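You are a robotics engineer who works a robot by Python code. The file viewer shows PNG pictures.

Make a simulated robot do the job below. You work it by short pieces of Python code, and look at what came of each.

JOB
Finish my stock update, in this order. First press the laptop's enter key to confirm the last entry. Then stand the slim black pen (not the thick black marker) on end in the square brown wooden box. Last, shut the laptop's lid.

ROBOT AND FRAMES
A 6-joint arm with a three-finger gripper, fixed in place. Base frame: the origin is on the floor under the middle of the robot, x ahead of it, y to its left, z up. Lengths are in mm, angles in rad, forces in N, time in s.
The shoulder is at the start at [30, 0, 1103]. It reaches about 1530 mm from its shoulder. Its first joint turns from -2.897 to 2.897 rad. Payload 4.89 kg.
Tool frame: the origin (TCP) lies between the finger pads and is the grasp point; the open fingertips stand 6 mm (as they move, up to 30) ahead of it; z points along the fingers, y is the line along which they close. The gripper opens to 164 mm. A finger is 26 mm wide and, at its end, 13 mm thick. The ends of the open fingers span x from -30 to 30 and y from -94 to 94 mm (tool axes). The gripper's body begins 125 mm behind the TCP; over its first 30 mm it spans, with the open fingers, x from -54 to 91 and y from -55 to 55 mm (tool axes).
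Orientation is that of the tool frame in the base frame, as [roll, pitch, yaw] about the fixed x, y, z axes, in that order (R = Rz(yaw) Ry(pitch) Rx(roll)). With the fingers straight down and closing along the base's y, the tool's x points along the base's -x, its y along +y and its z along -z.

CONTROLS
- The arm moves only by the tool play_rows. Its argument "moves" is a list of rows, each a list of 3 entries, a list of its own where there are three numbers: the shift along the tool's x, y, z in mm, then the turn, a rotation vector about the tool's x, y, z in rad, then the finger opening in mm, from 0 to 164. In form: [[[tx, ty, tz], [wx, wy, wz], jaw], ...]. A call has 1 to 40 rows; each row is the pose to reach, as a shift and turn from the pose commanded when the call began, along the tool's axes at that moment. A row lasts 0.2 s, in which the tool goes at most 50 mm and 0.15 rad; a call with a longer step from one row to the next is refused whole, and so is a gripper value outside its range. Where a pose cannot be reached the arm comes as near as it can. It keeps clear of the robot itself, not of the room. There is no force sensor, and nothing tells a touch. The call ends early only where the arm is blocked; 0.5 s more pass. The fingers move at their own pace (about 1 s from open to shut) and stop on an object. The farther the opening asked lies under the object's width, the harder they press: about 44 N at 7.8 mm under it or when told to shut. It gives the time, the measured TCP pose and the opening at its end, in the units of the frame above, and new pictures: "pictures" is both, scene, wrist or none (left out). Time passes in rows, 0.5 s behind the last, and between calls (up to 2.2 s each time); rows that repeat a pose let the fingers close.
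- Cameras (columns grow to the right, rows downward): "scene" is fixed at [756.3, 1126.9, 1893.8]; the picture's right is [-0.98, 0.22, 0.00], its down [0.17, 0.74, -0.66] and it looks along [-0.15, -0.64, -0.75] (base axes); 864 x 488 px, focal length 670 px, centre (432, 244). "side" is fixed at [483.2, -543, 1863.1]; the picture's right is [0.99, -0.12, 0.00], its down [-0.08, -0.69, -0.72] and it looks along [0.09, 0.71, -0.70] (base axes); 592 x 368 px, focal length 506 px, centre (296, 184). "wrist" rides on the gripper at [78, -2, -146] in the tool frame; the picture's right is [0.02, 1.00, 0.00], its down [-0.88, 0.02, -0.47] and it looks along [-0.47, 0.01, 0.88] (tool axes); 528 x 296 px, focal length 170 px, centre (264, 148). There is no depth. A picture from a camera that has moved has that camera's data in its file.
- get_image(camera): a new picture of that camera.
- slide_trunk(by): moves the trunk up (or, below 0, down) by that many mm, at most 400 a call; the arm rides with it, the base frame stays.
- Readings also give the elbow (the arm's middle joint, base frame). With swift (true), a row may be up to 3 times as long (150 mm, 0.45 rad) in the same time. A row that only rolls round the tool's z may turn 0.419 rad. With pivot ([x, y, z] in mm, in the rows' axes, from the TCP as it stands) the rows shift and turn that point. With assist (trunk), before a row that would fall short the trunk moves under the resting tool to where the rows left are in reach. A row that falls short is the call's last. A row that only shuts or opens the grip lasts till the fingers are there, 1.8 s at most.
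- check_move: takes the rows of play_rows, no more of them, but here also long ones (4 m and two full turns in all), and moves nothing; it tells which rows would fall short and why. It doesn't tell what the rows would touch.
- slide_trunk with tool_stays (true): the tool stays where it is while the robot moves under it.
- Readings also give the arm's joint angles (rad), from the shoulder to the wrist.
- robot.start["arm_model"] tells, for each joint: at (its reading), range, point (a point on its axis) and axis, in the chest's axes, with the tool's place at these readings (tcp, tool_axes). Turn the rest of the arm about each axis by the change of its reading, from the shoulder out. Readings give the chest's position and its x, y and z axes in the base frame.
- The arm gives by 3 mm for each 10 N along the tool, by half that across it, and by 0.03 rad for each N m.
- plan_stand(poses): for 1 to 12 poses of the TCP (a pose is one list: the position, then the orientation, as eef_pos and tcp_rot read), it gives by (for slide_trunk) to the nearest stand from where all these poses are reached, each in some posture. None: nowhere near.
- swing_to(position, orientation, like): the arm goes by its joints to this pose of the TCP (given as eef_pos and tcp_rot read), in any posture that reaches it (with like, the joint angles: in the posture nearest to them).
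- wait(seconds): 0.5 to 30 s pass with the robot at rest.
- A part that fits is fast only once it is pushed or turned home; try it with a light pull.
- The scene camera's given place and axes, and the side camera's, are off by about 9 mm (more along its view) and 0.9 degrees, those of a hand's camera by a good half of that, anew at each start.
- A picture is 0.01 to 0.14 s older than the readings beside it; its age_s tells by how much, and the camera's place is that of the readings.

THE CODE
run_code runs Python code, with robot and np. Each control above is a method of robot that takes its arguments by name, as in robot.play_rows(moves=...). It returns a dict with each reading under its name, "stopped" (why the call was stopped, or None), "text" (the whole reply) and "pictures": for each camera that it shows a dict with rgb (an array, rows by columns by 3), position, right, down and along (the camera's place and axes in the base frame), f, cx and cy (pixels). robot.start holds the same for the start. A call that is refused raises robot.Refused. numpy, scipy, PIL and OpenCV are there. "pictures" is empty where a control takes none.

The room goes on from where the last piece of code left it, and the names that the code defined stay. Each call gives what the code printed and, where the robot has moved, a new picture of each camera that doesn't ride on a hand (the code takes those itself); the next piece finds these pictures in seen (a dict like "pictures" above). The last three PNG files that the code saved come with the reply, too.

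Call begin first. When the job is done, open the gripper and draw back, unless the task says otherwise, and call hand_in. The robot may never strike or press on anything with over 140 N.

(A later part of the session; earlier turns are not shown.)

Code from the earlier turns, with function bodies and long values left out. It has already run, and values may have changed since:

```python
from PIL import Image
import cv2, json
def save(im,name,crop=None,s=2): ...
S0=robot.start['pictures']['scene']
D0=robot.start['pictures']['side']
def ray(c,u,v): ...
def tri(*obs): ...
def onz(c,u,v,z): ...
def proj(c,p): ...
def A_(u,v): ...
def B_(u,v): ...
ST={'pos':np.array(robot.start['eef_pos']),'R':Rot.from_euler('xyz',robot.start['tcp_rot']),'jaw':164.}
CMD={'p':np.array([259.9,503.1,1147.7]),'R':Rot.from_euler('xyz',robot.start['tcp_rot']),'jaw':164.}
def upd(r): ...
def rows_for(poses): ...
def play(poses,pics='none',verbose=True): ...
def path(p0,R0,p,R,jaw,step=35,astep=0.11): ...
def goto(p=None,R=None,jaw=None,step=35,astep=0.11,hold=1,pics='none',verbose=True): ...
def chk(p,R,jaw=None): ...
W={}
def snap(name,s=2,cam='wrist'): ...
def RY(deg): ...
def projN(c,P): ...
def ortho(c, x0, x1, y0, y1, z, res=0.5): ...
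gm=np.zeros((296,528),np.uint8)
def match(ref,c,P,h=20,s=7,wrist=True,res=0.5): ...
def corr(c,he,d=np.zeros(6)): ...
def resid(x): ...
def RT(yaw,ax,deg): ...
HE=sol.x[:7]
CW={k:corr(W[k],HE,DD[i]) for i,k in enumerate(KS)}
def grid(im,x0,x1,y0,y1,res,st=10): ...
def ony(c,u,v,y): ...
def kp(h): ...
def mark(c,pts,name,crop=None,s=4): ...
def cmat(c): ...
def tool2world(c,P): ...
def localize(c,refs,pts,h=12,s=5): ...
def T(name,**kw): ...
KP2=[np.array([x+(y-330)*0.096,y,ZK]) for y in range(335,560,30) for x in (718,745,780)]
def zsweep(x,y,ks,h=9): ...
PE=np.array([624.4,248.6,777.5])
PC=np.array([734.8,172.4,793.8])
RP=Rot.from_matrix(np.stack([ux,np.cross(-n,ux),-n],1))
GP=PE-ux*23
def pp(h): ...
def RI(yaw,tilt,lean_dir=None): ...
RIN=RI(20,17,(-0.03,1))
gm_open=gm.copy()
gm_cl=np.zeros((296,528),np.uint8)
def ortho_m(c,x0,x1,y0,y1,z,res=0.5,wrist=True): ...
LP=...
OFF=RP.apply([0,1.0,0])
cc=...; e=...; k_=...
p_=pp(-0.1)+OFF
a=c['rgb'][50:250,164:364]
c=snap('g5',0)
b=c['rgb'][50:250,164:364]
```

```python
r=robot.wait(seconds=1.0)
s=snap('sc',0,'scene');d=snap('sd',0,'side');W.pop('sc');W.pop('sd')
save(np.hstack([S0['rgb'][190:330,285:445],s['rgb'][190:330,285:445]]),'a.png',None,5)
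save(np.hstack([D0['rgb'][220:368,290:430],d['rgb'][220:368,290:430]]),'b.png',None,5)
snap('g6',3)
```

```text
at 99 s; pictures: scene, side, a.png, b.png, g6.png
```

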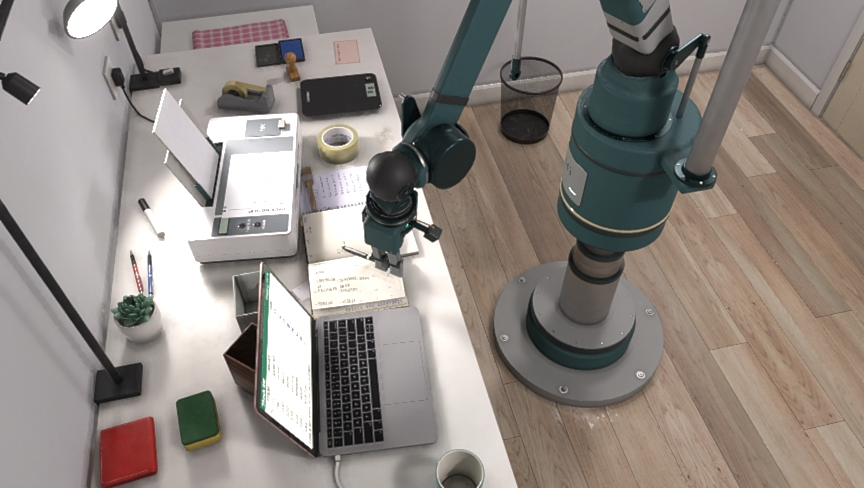

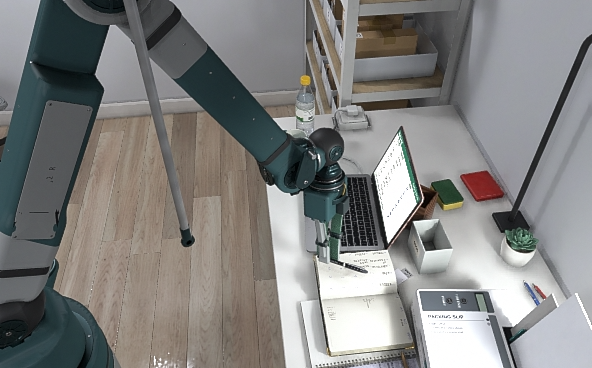

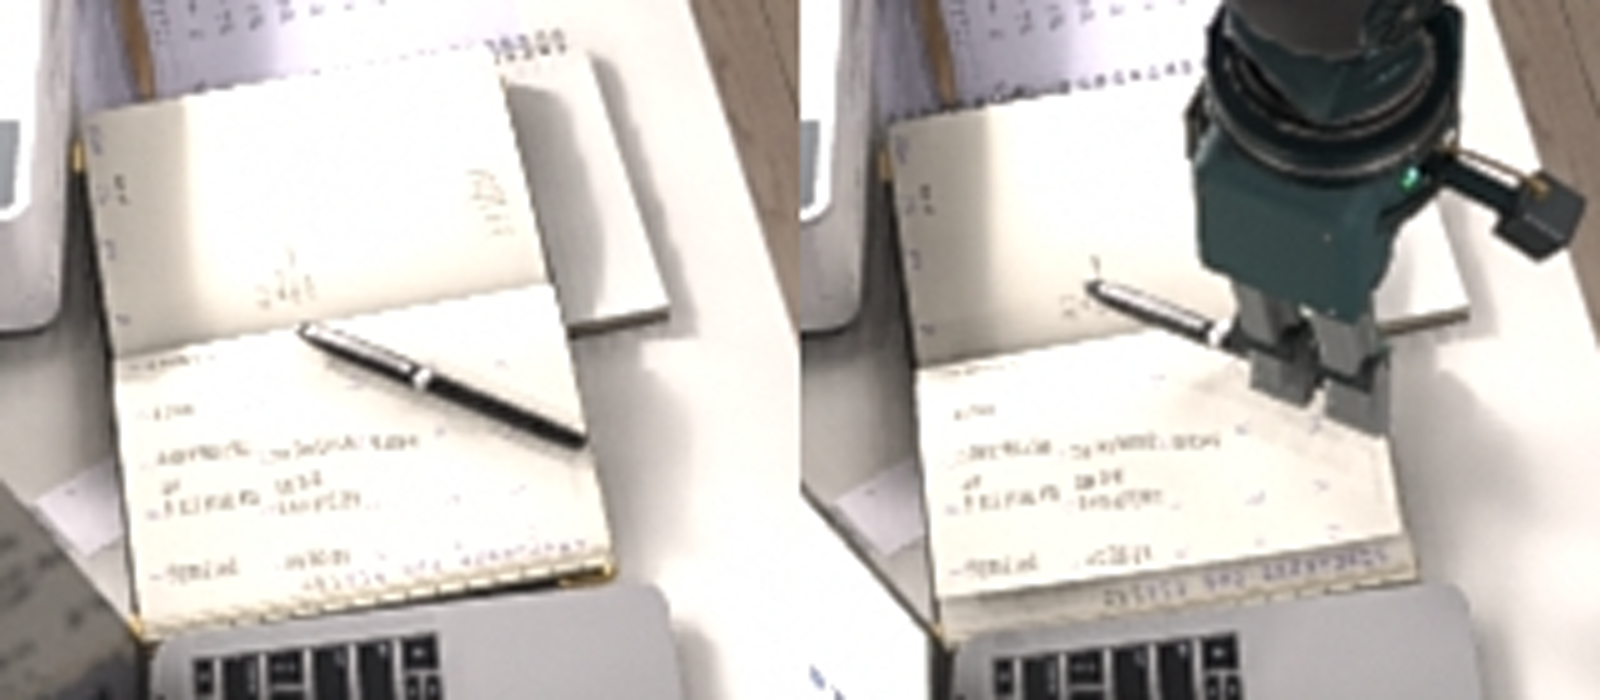

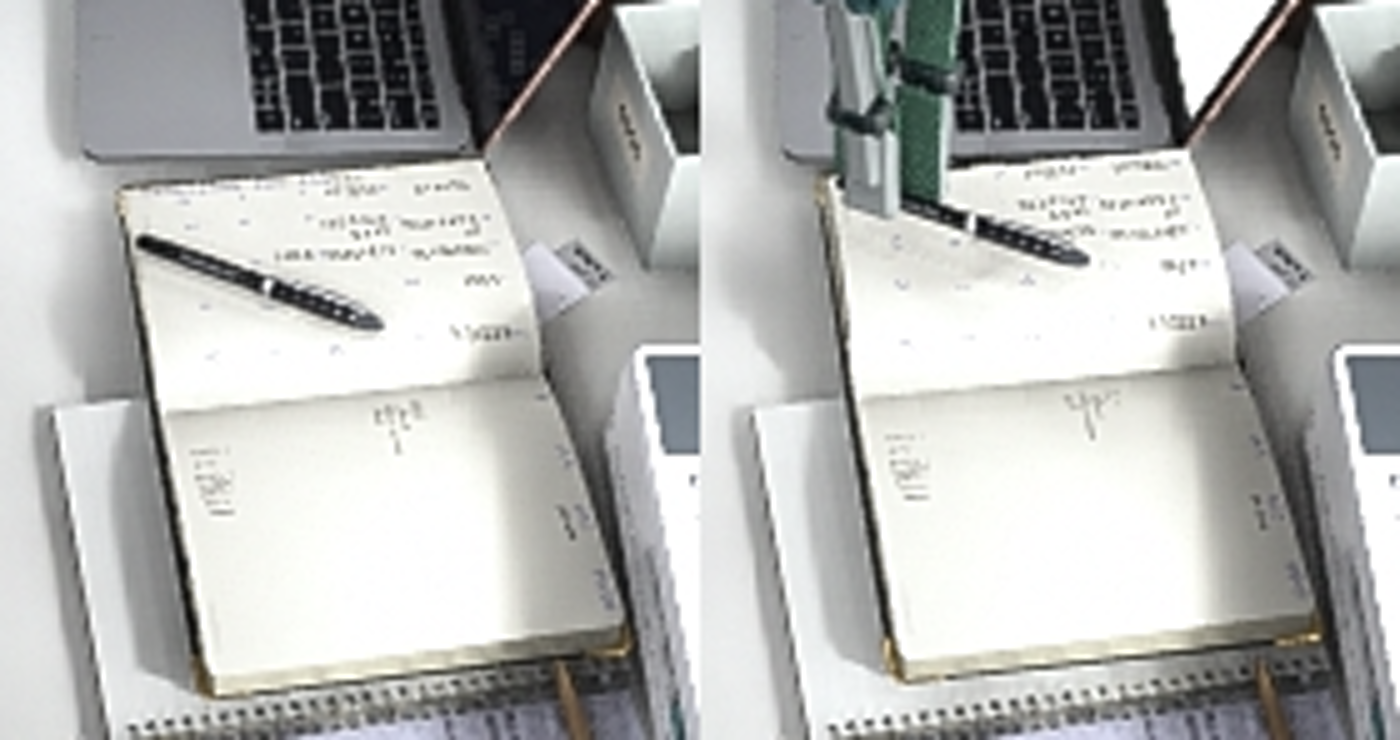

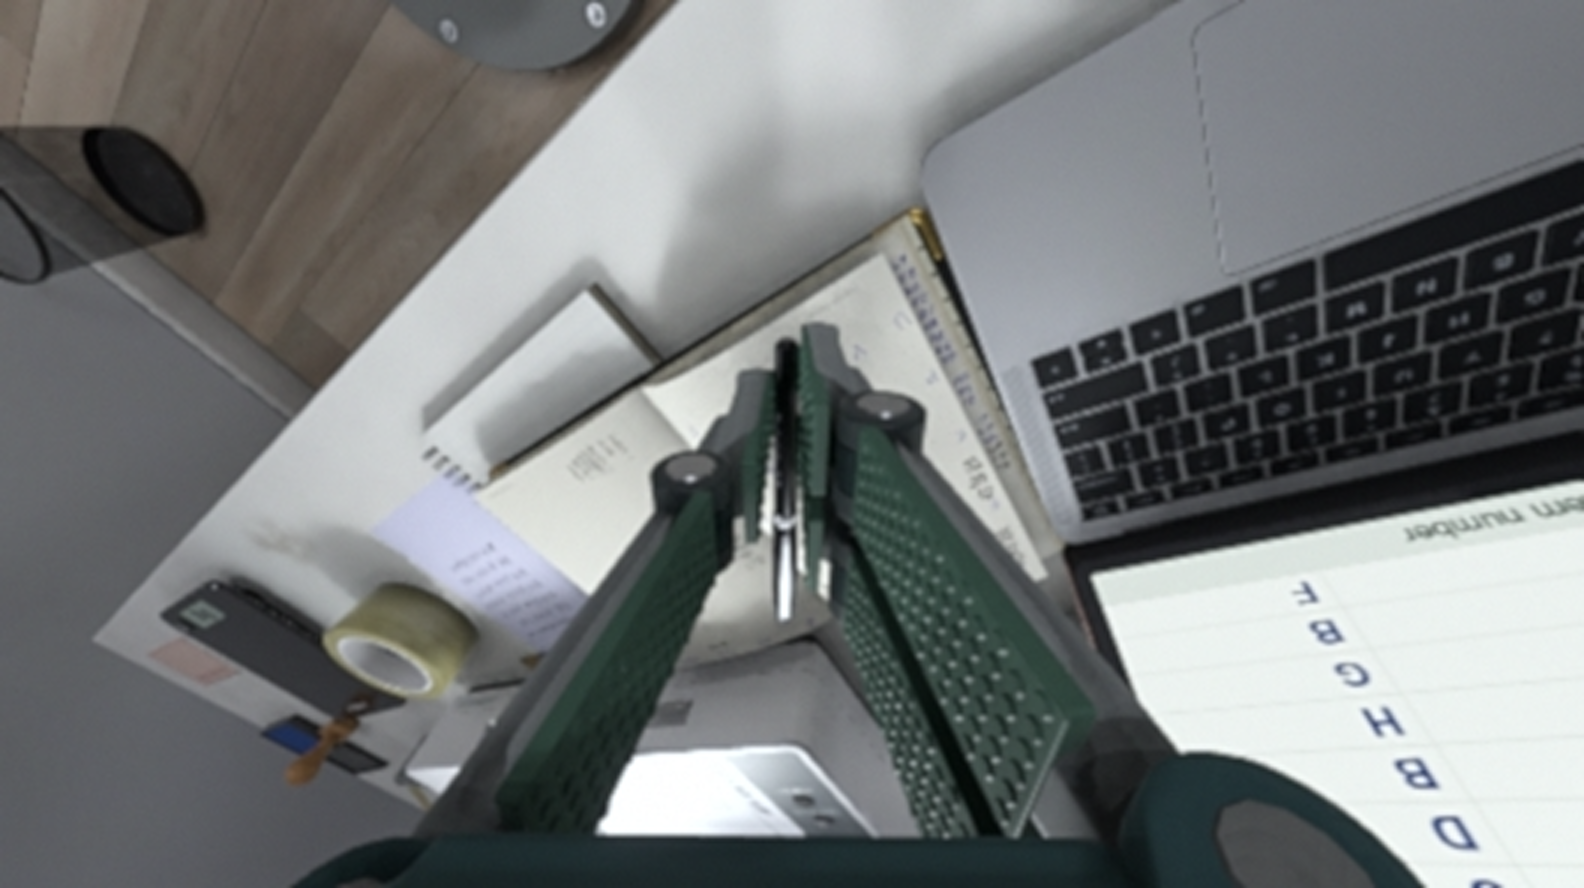

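```python
goto(pp(70)+OFF,RP,step=10)
s=snap('sc',0,'scene');d=snap('sd',0,'side');W.pop('sc');W.pop('sd')
goto(pp(130)+OFF,RP,step=20)
s2=snap('sc',0,'scene');d2=snap('sd',0,'side');W.pop('sc');W.pop('sd')
save(np.hstack([s['rgb'][190:330,285:445],s2['rgb'][190:330,285:445]]),'a.png',None,5)
save(np.hstack([d['rgb'][190:368,290:430],d2['rgb'][190:368,290:430]]),'b.png',None,5)
snap('g7',3)
```

```text
t 100.1 pos [642.8 255.6 874.4] err [-0.64 -0.56 -0.17] roterr [-2.1 -2.3  0.5] gap 10.3
t 101.2 pos [642.3 267.6 930.7] err [-0.94 -0.83 -2.6 ] roterr [-3.5 -2.5 -0.6] gap 10.3
at 101 s; pictures: scene, side, a.png, b.png, g7.png
```

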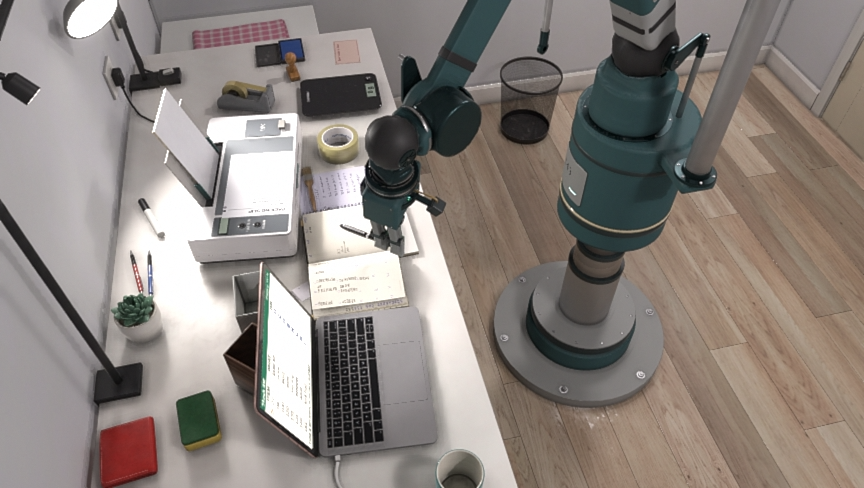

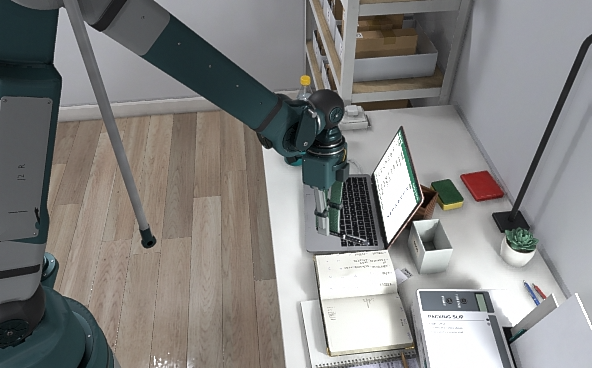

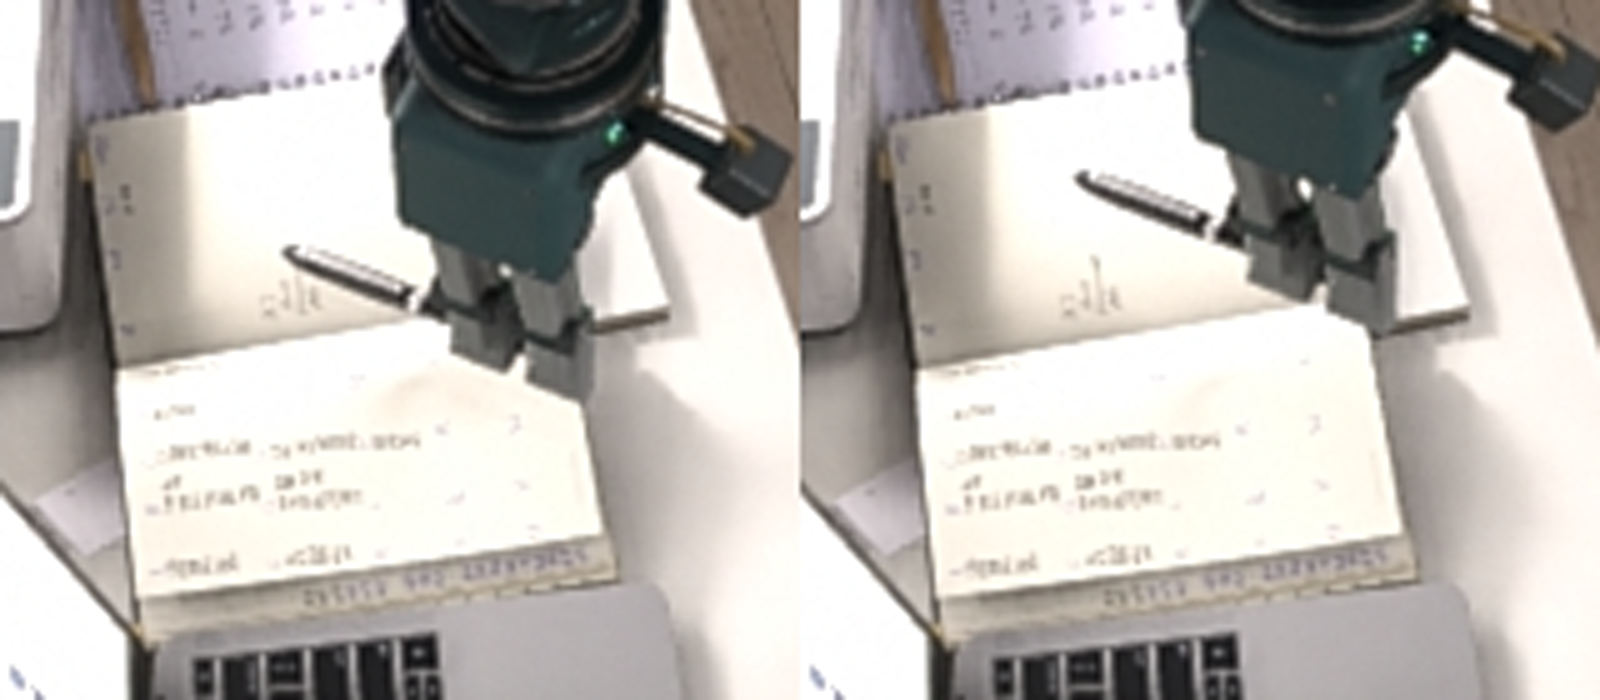

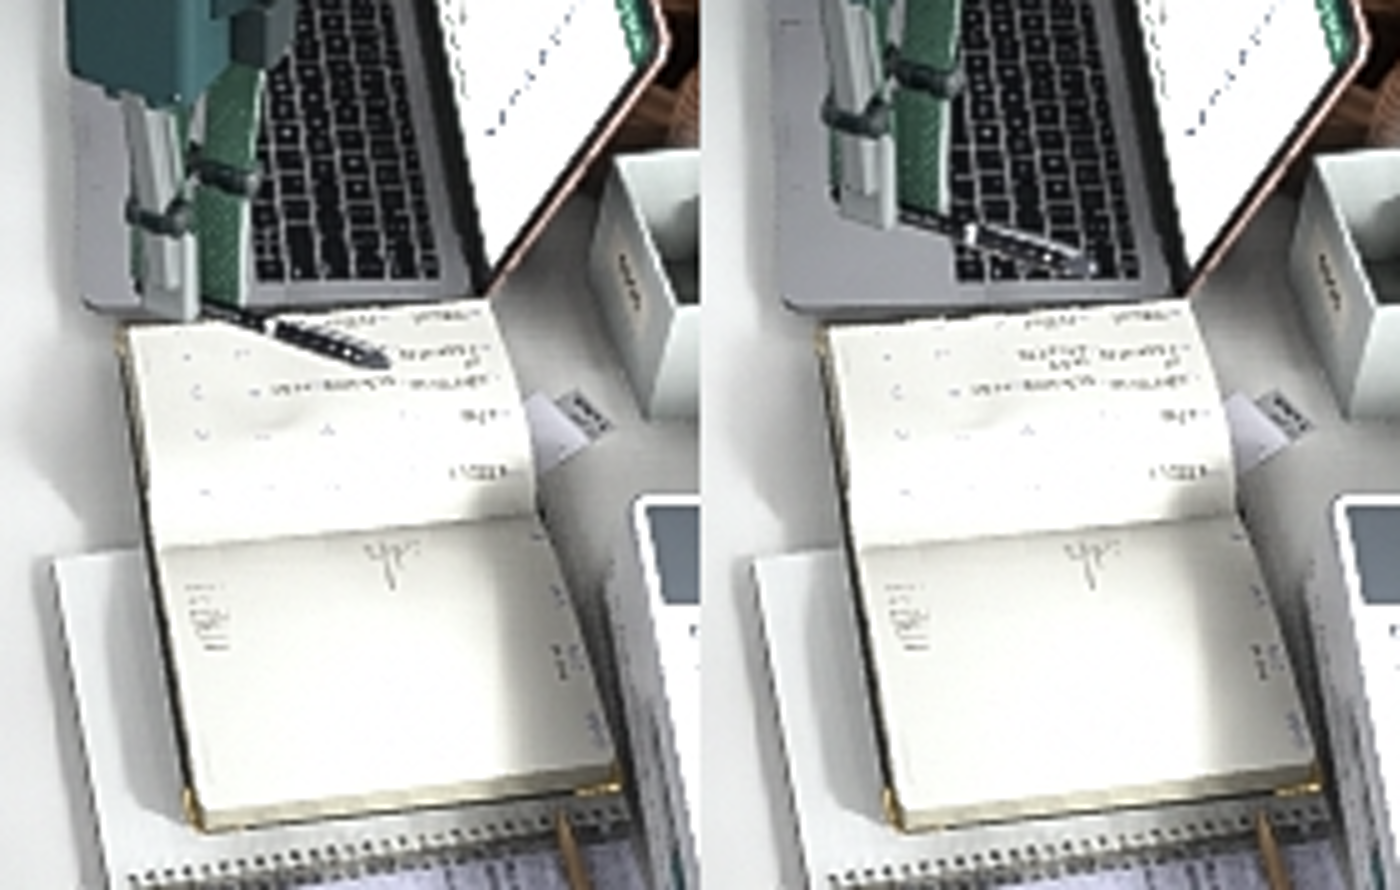

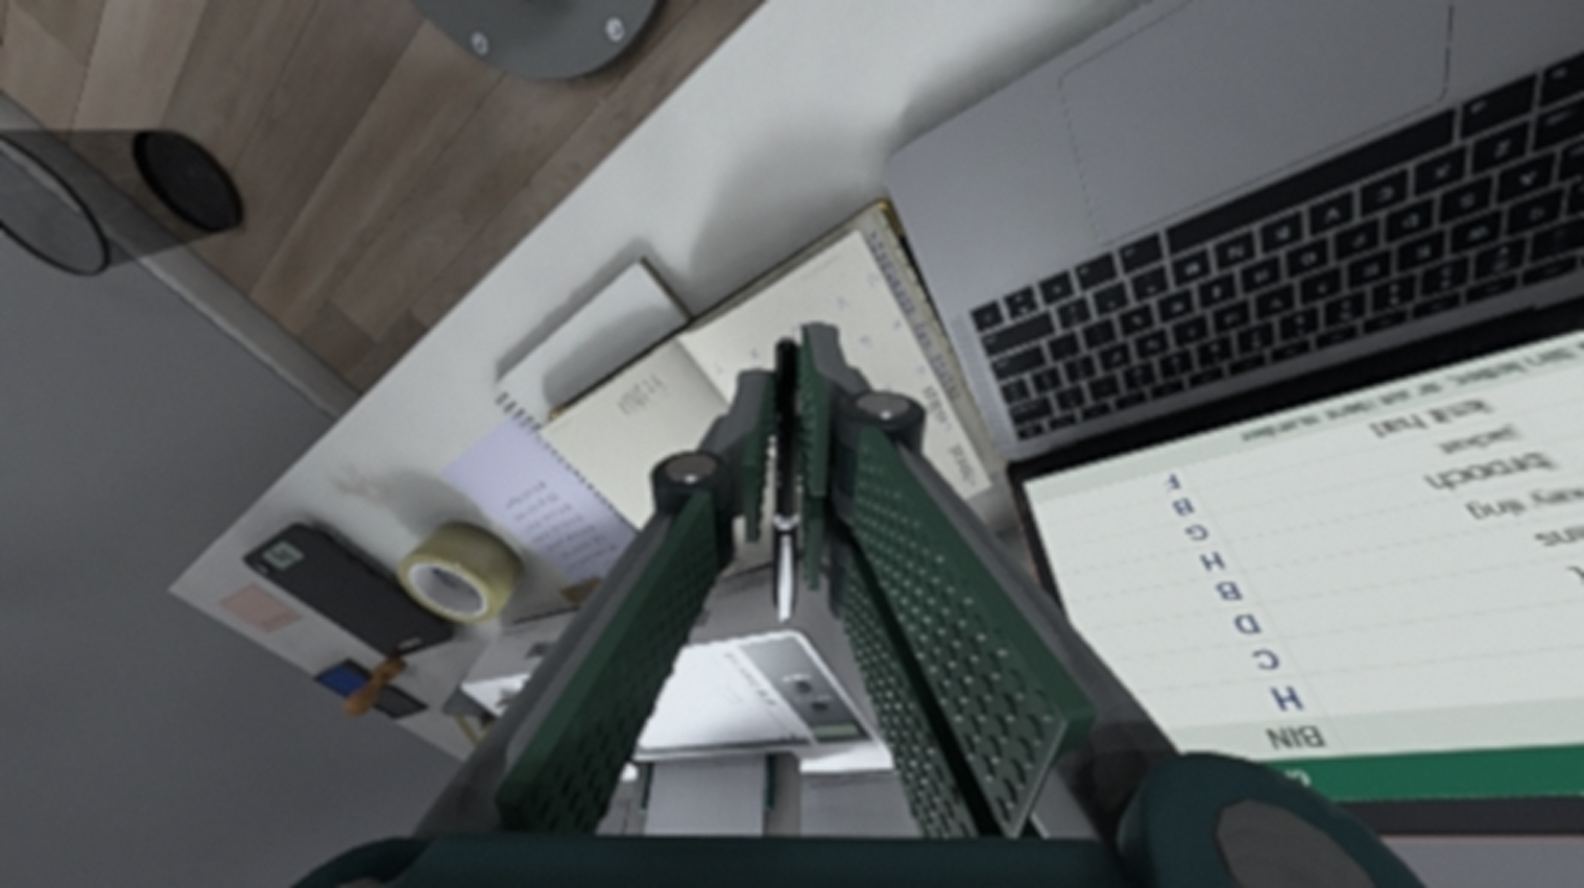

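```python
print('rod end',tri((S0,476,70),(D0,221,283)))
goto([680,280,1050],RY(-55))
ps=path(CMD['p'],CMD['R'],[740,330,1100],RIN,2,astep=0.08)
print(len(ps),robot.check_move(moves=rows_for(ps))['text'])
r=play(ps+[ps[-1]]);print(r['text'])
snap('i1',2)
```

```text
rod end (array([ 410.88,    5.16, 1092.7 ]), array([1.33, 1.33]))
t 102.6 pos [ 678.5  281.2 1050.2] err [-1.5  1.2  0.2] roterr [-0.3  0.5  1.3] gap 10.3
17 every row is in reach
t 106.5 pos [ 739.7  328.2 1101.1] err [-0.3 -1.8  1.1] roterr [-3.2 -2.9  1.6] gap 9.7
clock: 106.5
eef_pos: [739.7, 328.2, 1101.1]
tcp_rot: [-2.846, -1.256, 1.611]
finger_gap: 9.7
joint angles: [-0.077, 0.609, 0.0, 2.396, 1.26, 1.833, 1.583]
elbow: [369.4, 25.9, 1590.4]
joints allow a turn about the tool's z of: [1.396, -4.538]
trunk travel left (down, up): [-150.0, 240.0]
chest position: [0.6, 0.0, 1103.1]
chest axes: [[1.0, 0.0, 0.0], [0.0, 1.0, 0.0], [0.0, 0.0, 1.0]]
at 107 s; pictures: scene, side, i1.png
```

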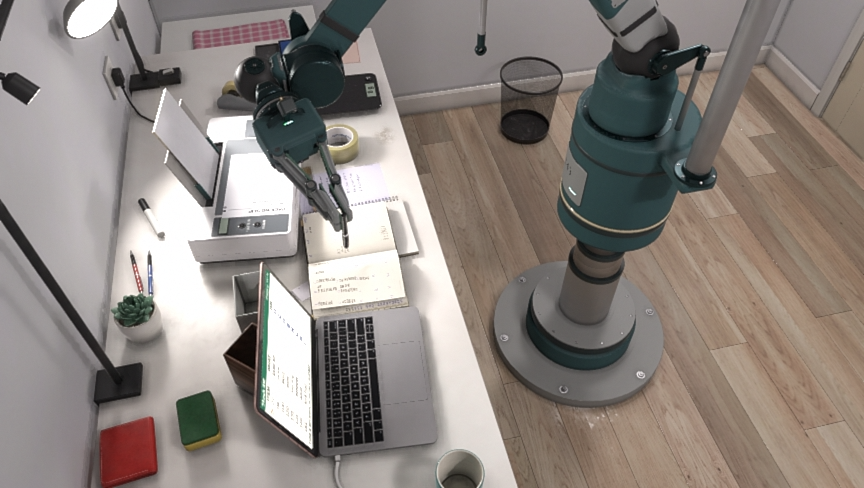

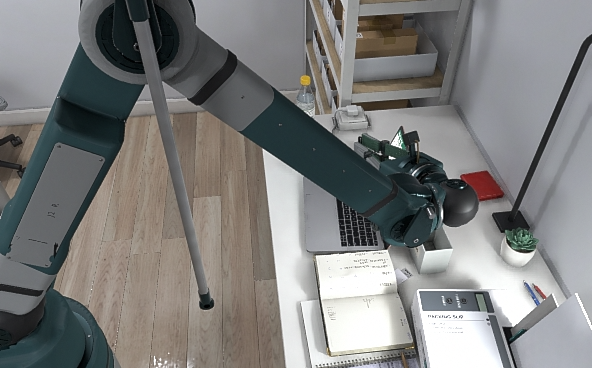

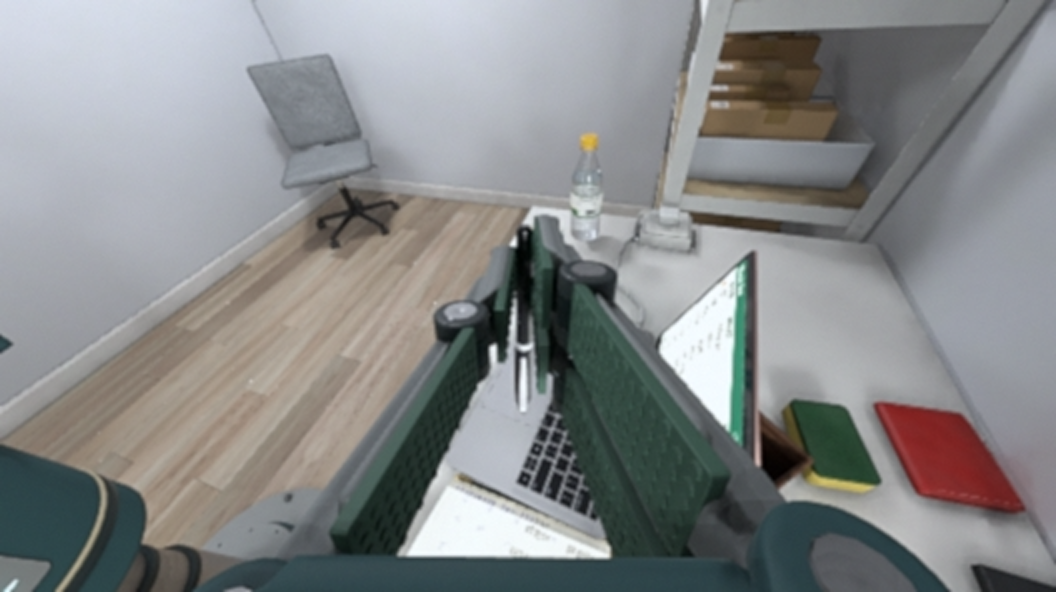

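```python
bb=(860.,1000.,335.,475.)
ims=[]
for z in (843,850):
  ims.append(np.hstack([grid(np.clip((ortho(CW[k],*bb,z,0.33)/255.)**0.55*255,0,255),*bb,0.33,20) for k in ('b2','b3','b4','b6')]))
Image.fromarray(np.vstack(ims)).save('o.png')
RIN=RI(20,15,(-0.03,1));print(RIN.as_matrix())
```

```text
[[-0.01  0.94 -0.33]
 [ 0.27  0.32  0.91]
 [ 0.96 -0.08 -0.26]]
at 107 s; pictures: o.png
```

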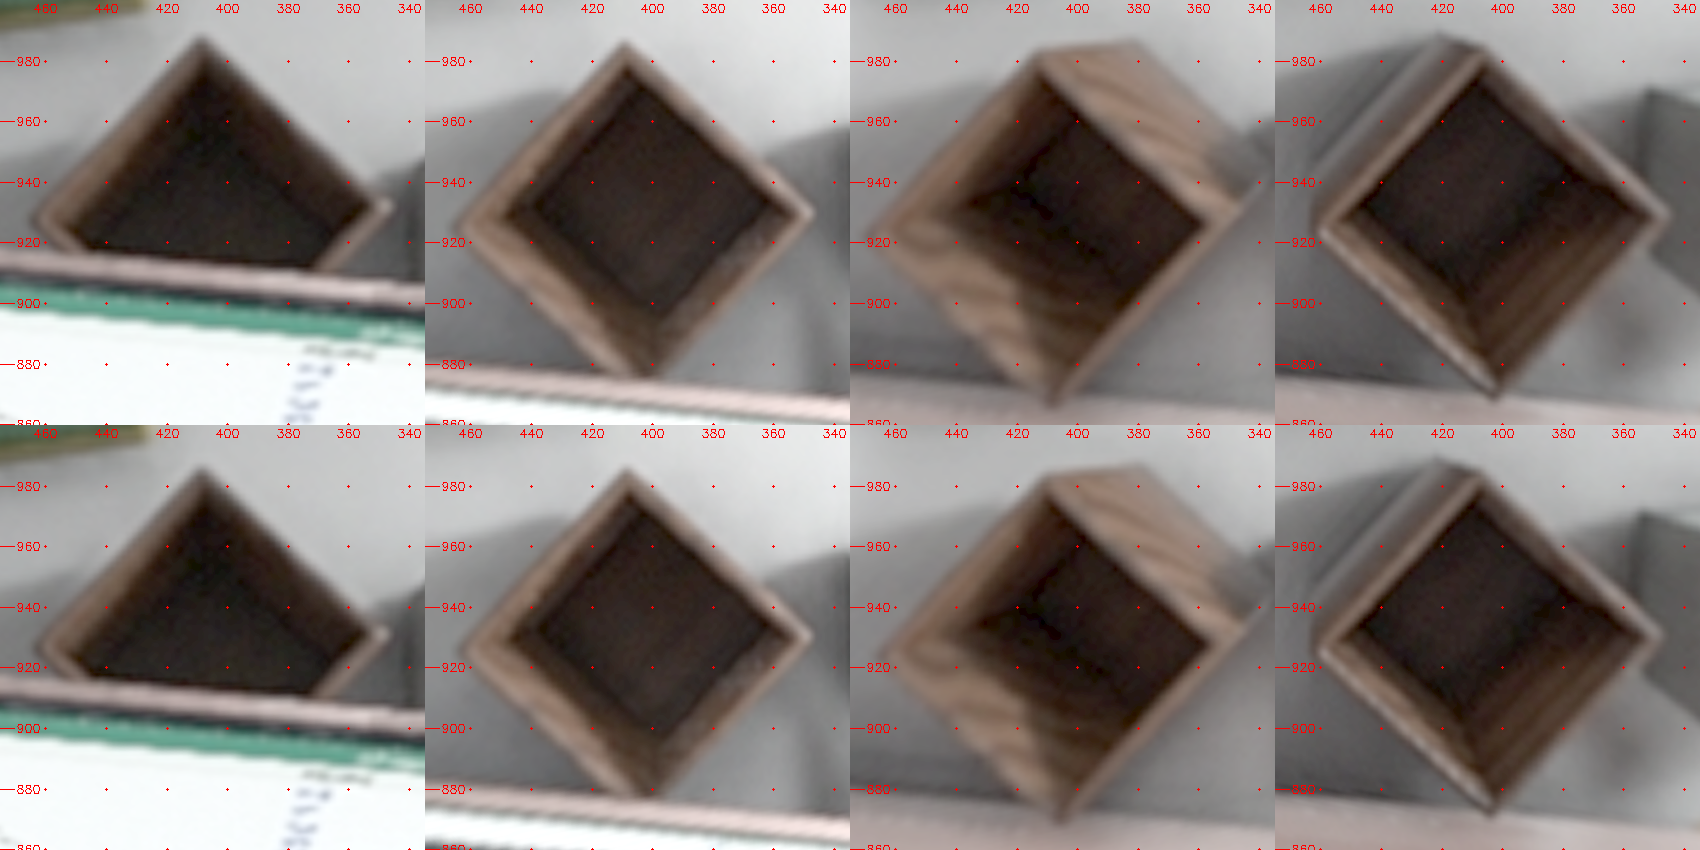

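```python
u=RIN.apply([1,0,0]);PR=np.array([927.,443.5,851.])
FIN=PR+u*(7/u[2])-RIN.apply([-30,0,25.7]);print(FIN,'pen bottom',FIN+RIN.apply([-112,0,25.7]),'wrist',FIN+RIN.apply([0,0,-297]))
goto([760,340,1130],RIN)
ps=path(CMD['p'],RIN,FIN+[20,-10,240],RIN,2)+path(FIN+[20,-10,240],RIN,FIN,RIN,2)
print(robot.check_move(moves=rows_for(ps))['text'])
goto(FIN+[20,-10,240],RIN,step=30)
goto(FIN+[20,-10,150],RIN,step=20)
c=snap('i2',0);CW['i2']=corr(c,HE)
RIM=[[926,462,851],[985,408.5,851],[931,347,851],[872,403,851]]
mark(CW['i2'],RIM+[[889.5,293.5,953],[914.7,589.5,953]],'a.png',None,3)
print(ST['r']['text'])
```

```text
[935.19 430.29 893.52] pen bottom [927.61 423.21 779.08] wrist [1033.31  160.71  970.39]
t 107.4 pos [ 759.6  338.5 1128.1] err [-0.4 -1.5 -1.9] roterr [-0.8  1.8  1.7] gap 9.7
every row is in reach
t 109.6 pos [ 955.1  420.8 1134.5] err [-0.09  0.51  0.98] roterr [2.2 2.7 2.6] gap 9.7
t 111.0 pos [ 955.7  419.7 1042.1] err [ 0.51 -0.59 -1.42] roterr [1.2 2.7 4.6] gap 9.7
clock: 111.0
eef_pos: [955.7, 419.7, 1042.1]
tcp_rot: [-2.824, -1.297, 1.596]
finger_gap: 9.7
joint angles: [-0.147, 0.974, 0.0, 2.19, 1.306, 1.772, 1.604]
elbow: [515.2, 70.6, 1437.0]
joints allow a turn about the tool's z of: [1.396, -4.538]
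trunk travel left (down, up): [-150.0, 240.0]
chest position: [0.6, 0.0, 1103.1]
chest axes: [[1.0, 0.0, 0.0], [0.0, 1.0, 0.0], [0.0, 0.0, 1.0]]
at 111 s; pictures: scene, side, a.png
```

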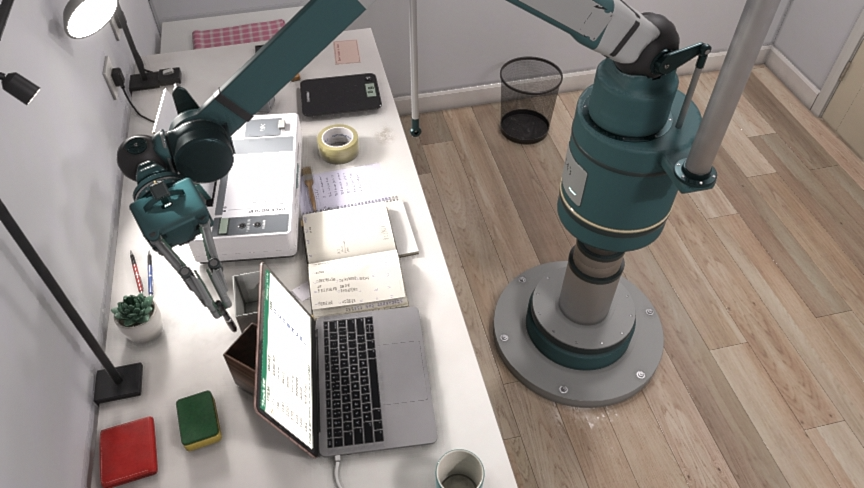

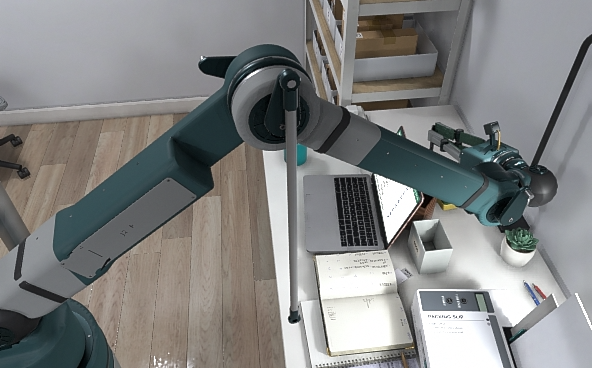

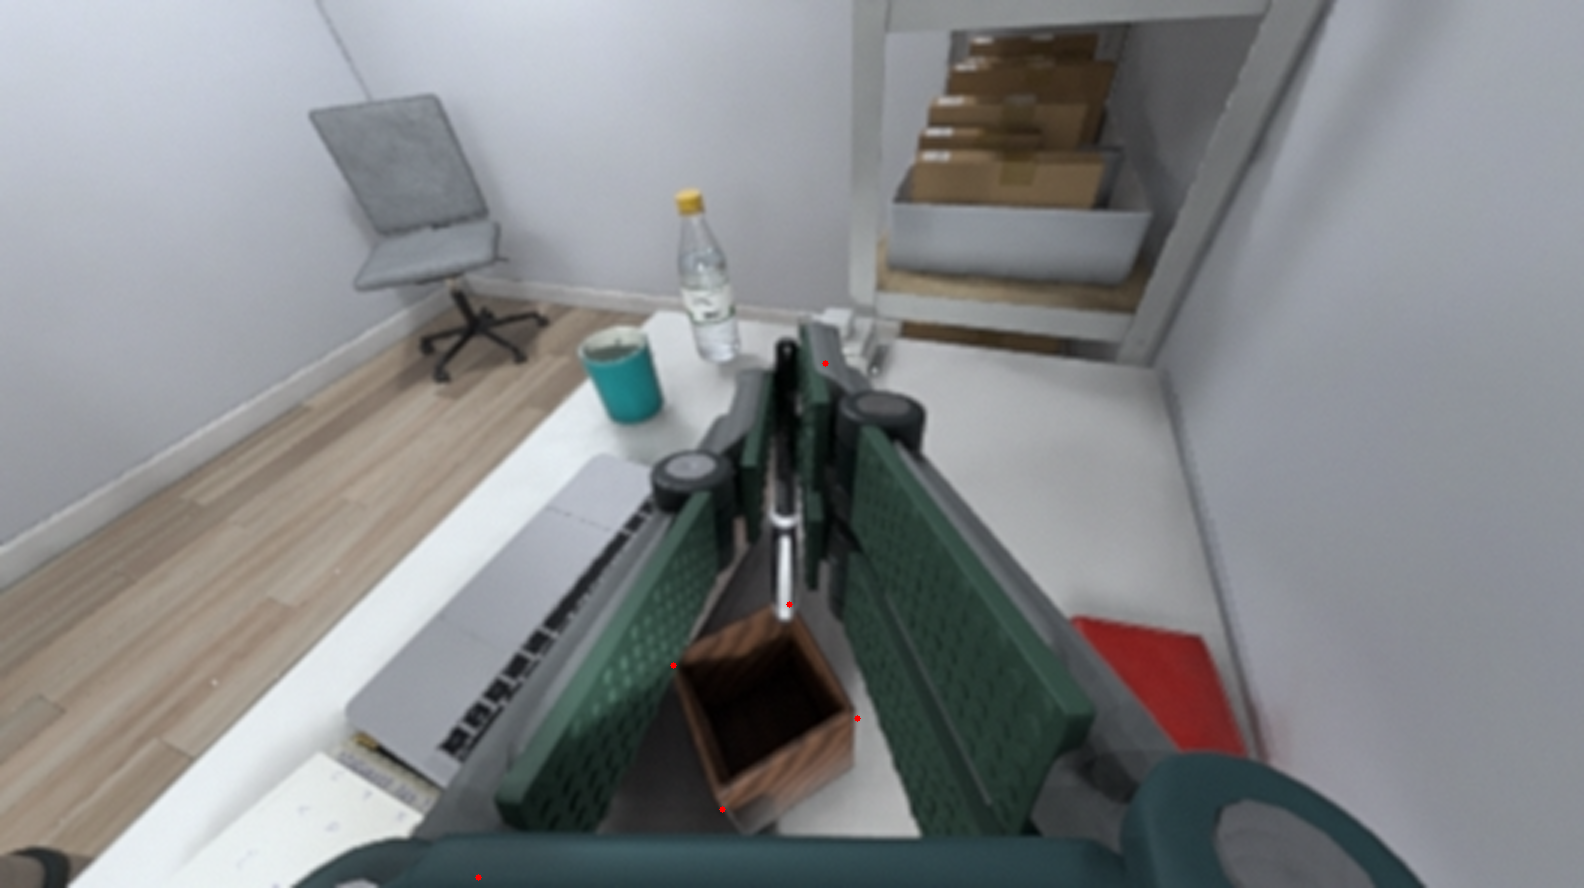

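```python
print('rod end',tri((S0,415,131),(D0,294,317)))
goto(FIN+[20,-10,95],RIN,step=15)
c=snap('i3',0);CW['i3']=corr(c,HE);mark(CW['i3'],RIM,'a.png',(130,80,400,296),5)
goto(FIN+[18,-10,55],RIN,step=10)
c=snap('i4',0);CW['i4']=corr(c,HE);mark(CW['i4'],RIM,'b.png',(130,80,400,296),5)
print(ST['r']['elbow'])
```

```text
rod end (array([542.34,   2.37, 955.11]), array([3.04, 3.04]))
t 112.3 pos [953.2 420.4 987.9] err [-1.99  0.11 -0.62] roterr [-0.8  1.5  3.7] gap 9.7
t 113.6 pos [953.7 420.4 947.4] err [ 0.51  0.11 -1.12] roterr [2.2 2.7 4.6] gap 9.7
[547.1, 77.8, 1382.9]
at 114 s; pictures: scene, side, a.png, b.png
```

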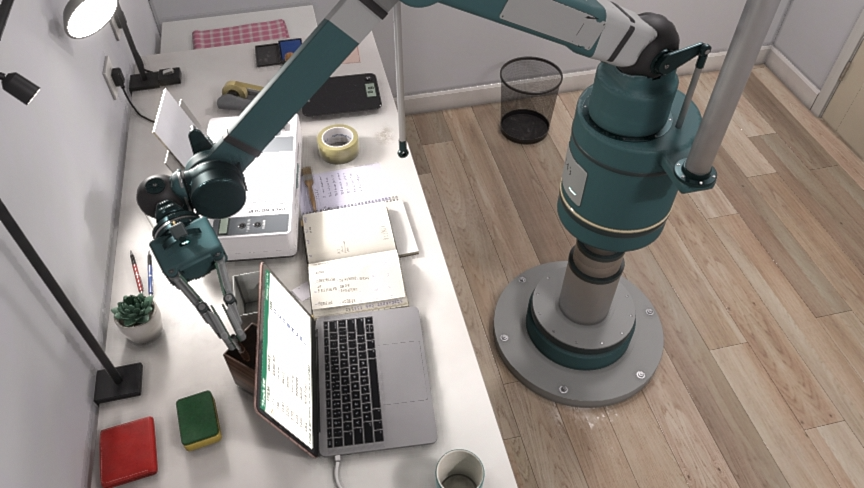

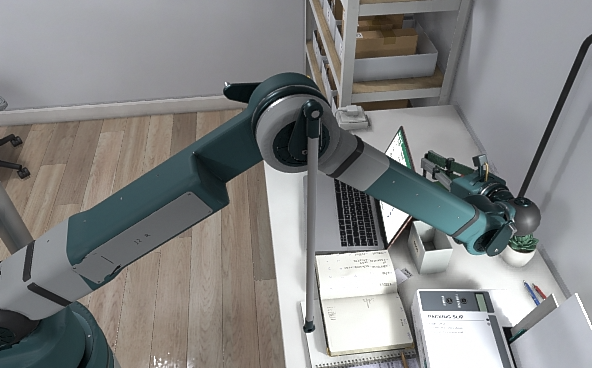

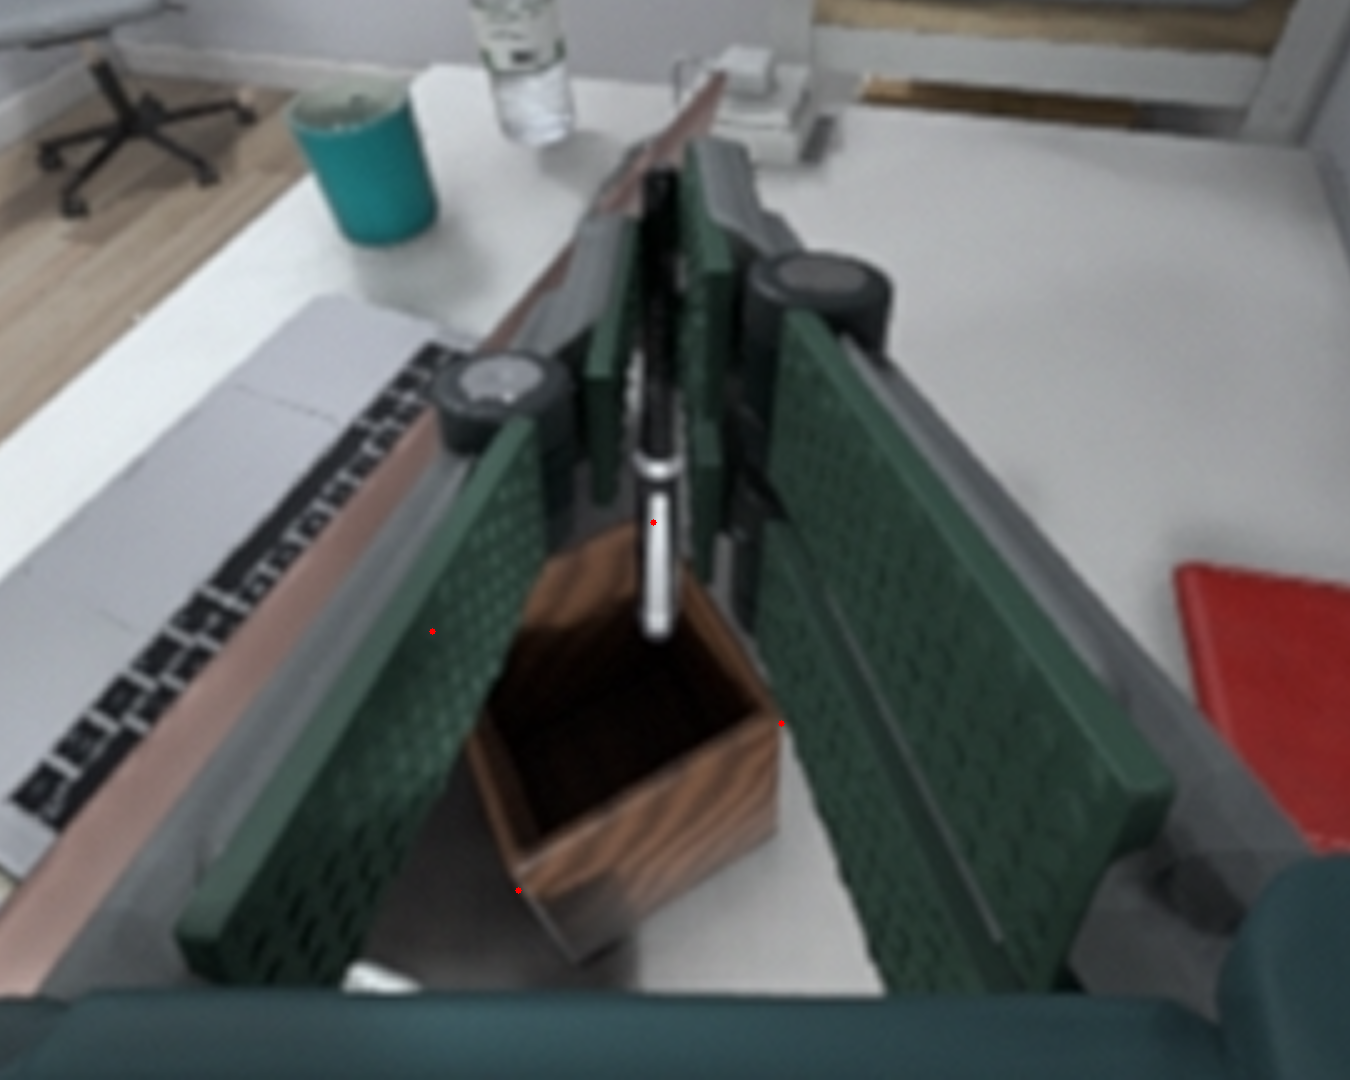

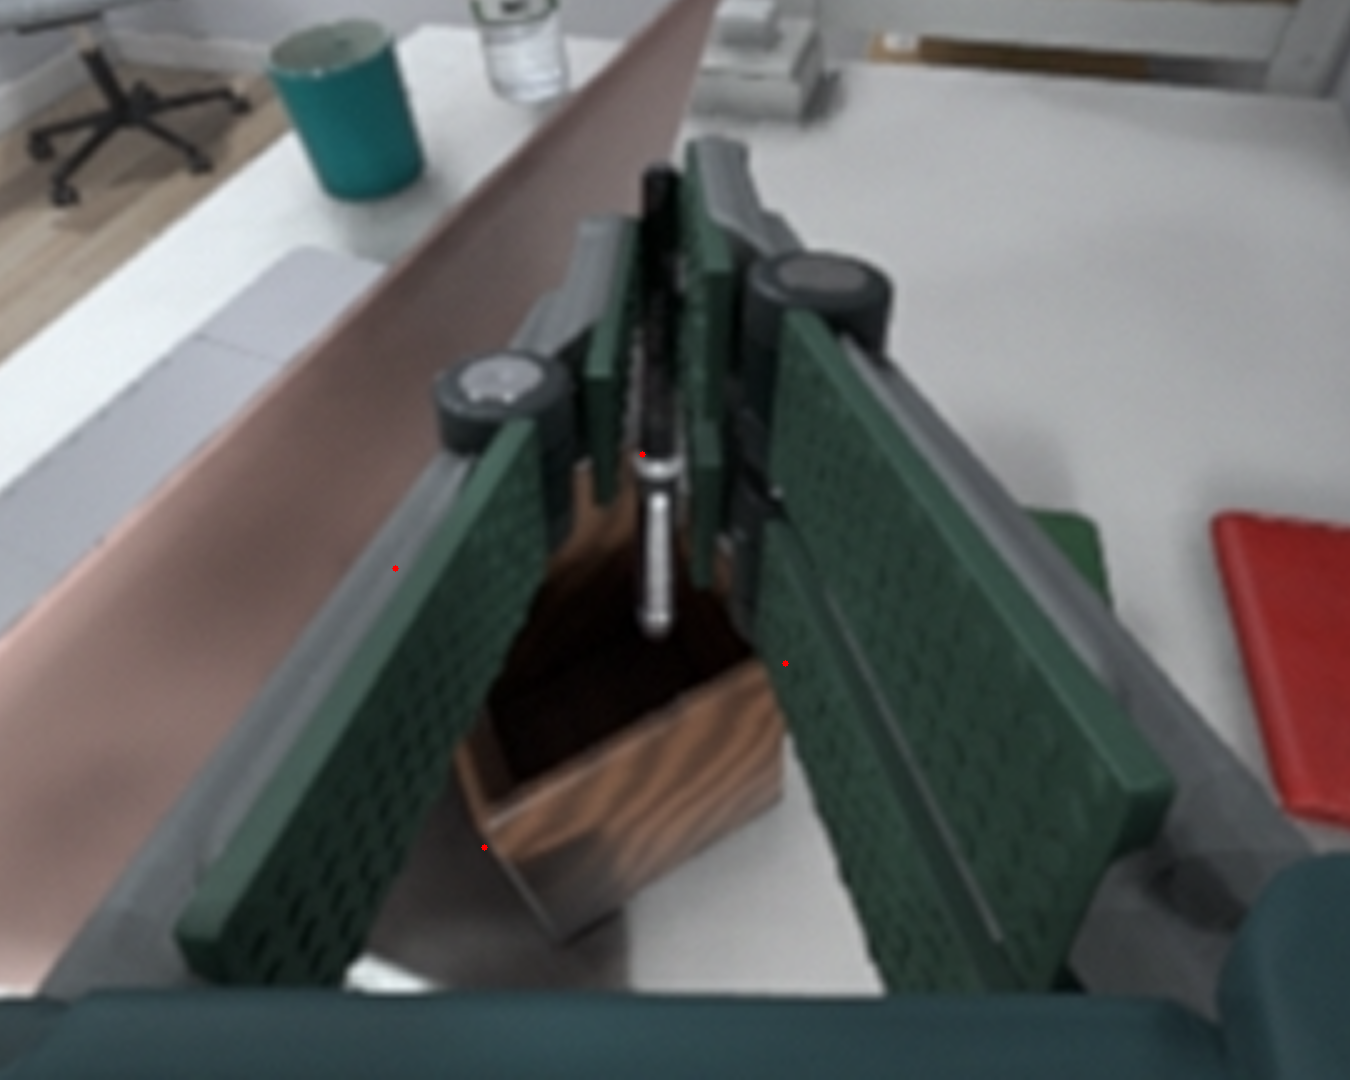

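```python
print(tri((CW['i3'],233.8,254.4),(CW['i4'],227,245.6),(CW['b3'],846/3,118/3),(CW['b2'],709/3,254/3),(CW['b6'],680/3,356/3)))
print(tri((CW['i3'],285.2,223.6),(CW['i2'],853/3,714/3),(CW['b3'],749/3,233/3),(CW['b2'],803/3,340/3),(CW['b6'],765/3,256/3)))
goto(FIN+[10,-8,30],RIN,step=8)
goto(FIN+[3,-4,10],RIN,step=8)
c=snap('i5',0);CW['i5']=corr(c,HE);mark(CW['i5'],RIM,'a.png',(130,80,400,296),5)
s=snap('sc',0,'scene');d=snap('sd',0,'side');W.pop('sc');W.pop('sd')
save(s,'b.png',(130,190,310,410),5);save(d,'c.png',(380,150,560,310),6)
```

```text
(array([930.77, 349.47, 854.16]), array([0.79, 0.48, 1.66, 0.41, 1.45]))
(array([984.4 , 409.43, 851.18]), array([1.12, 2.26, 1.43, 0.73, 2.65]))
t 114.9 pos [945.6 422.7 922.6] err [ 0.41  0.41 -0.92] roterr [0.2 2.4 5.6] gap 9.7
t 115.9 pos [938.1 424.6 902.4] err [-0.09 -1.69 -1.12] roterr [1.2 2.9 2.6] gap 9.7
at 116 s; pictures: scene, side, a.png, b.png, c.png
```

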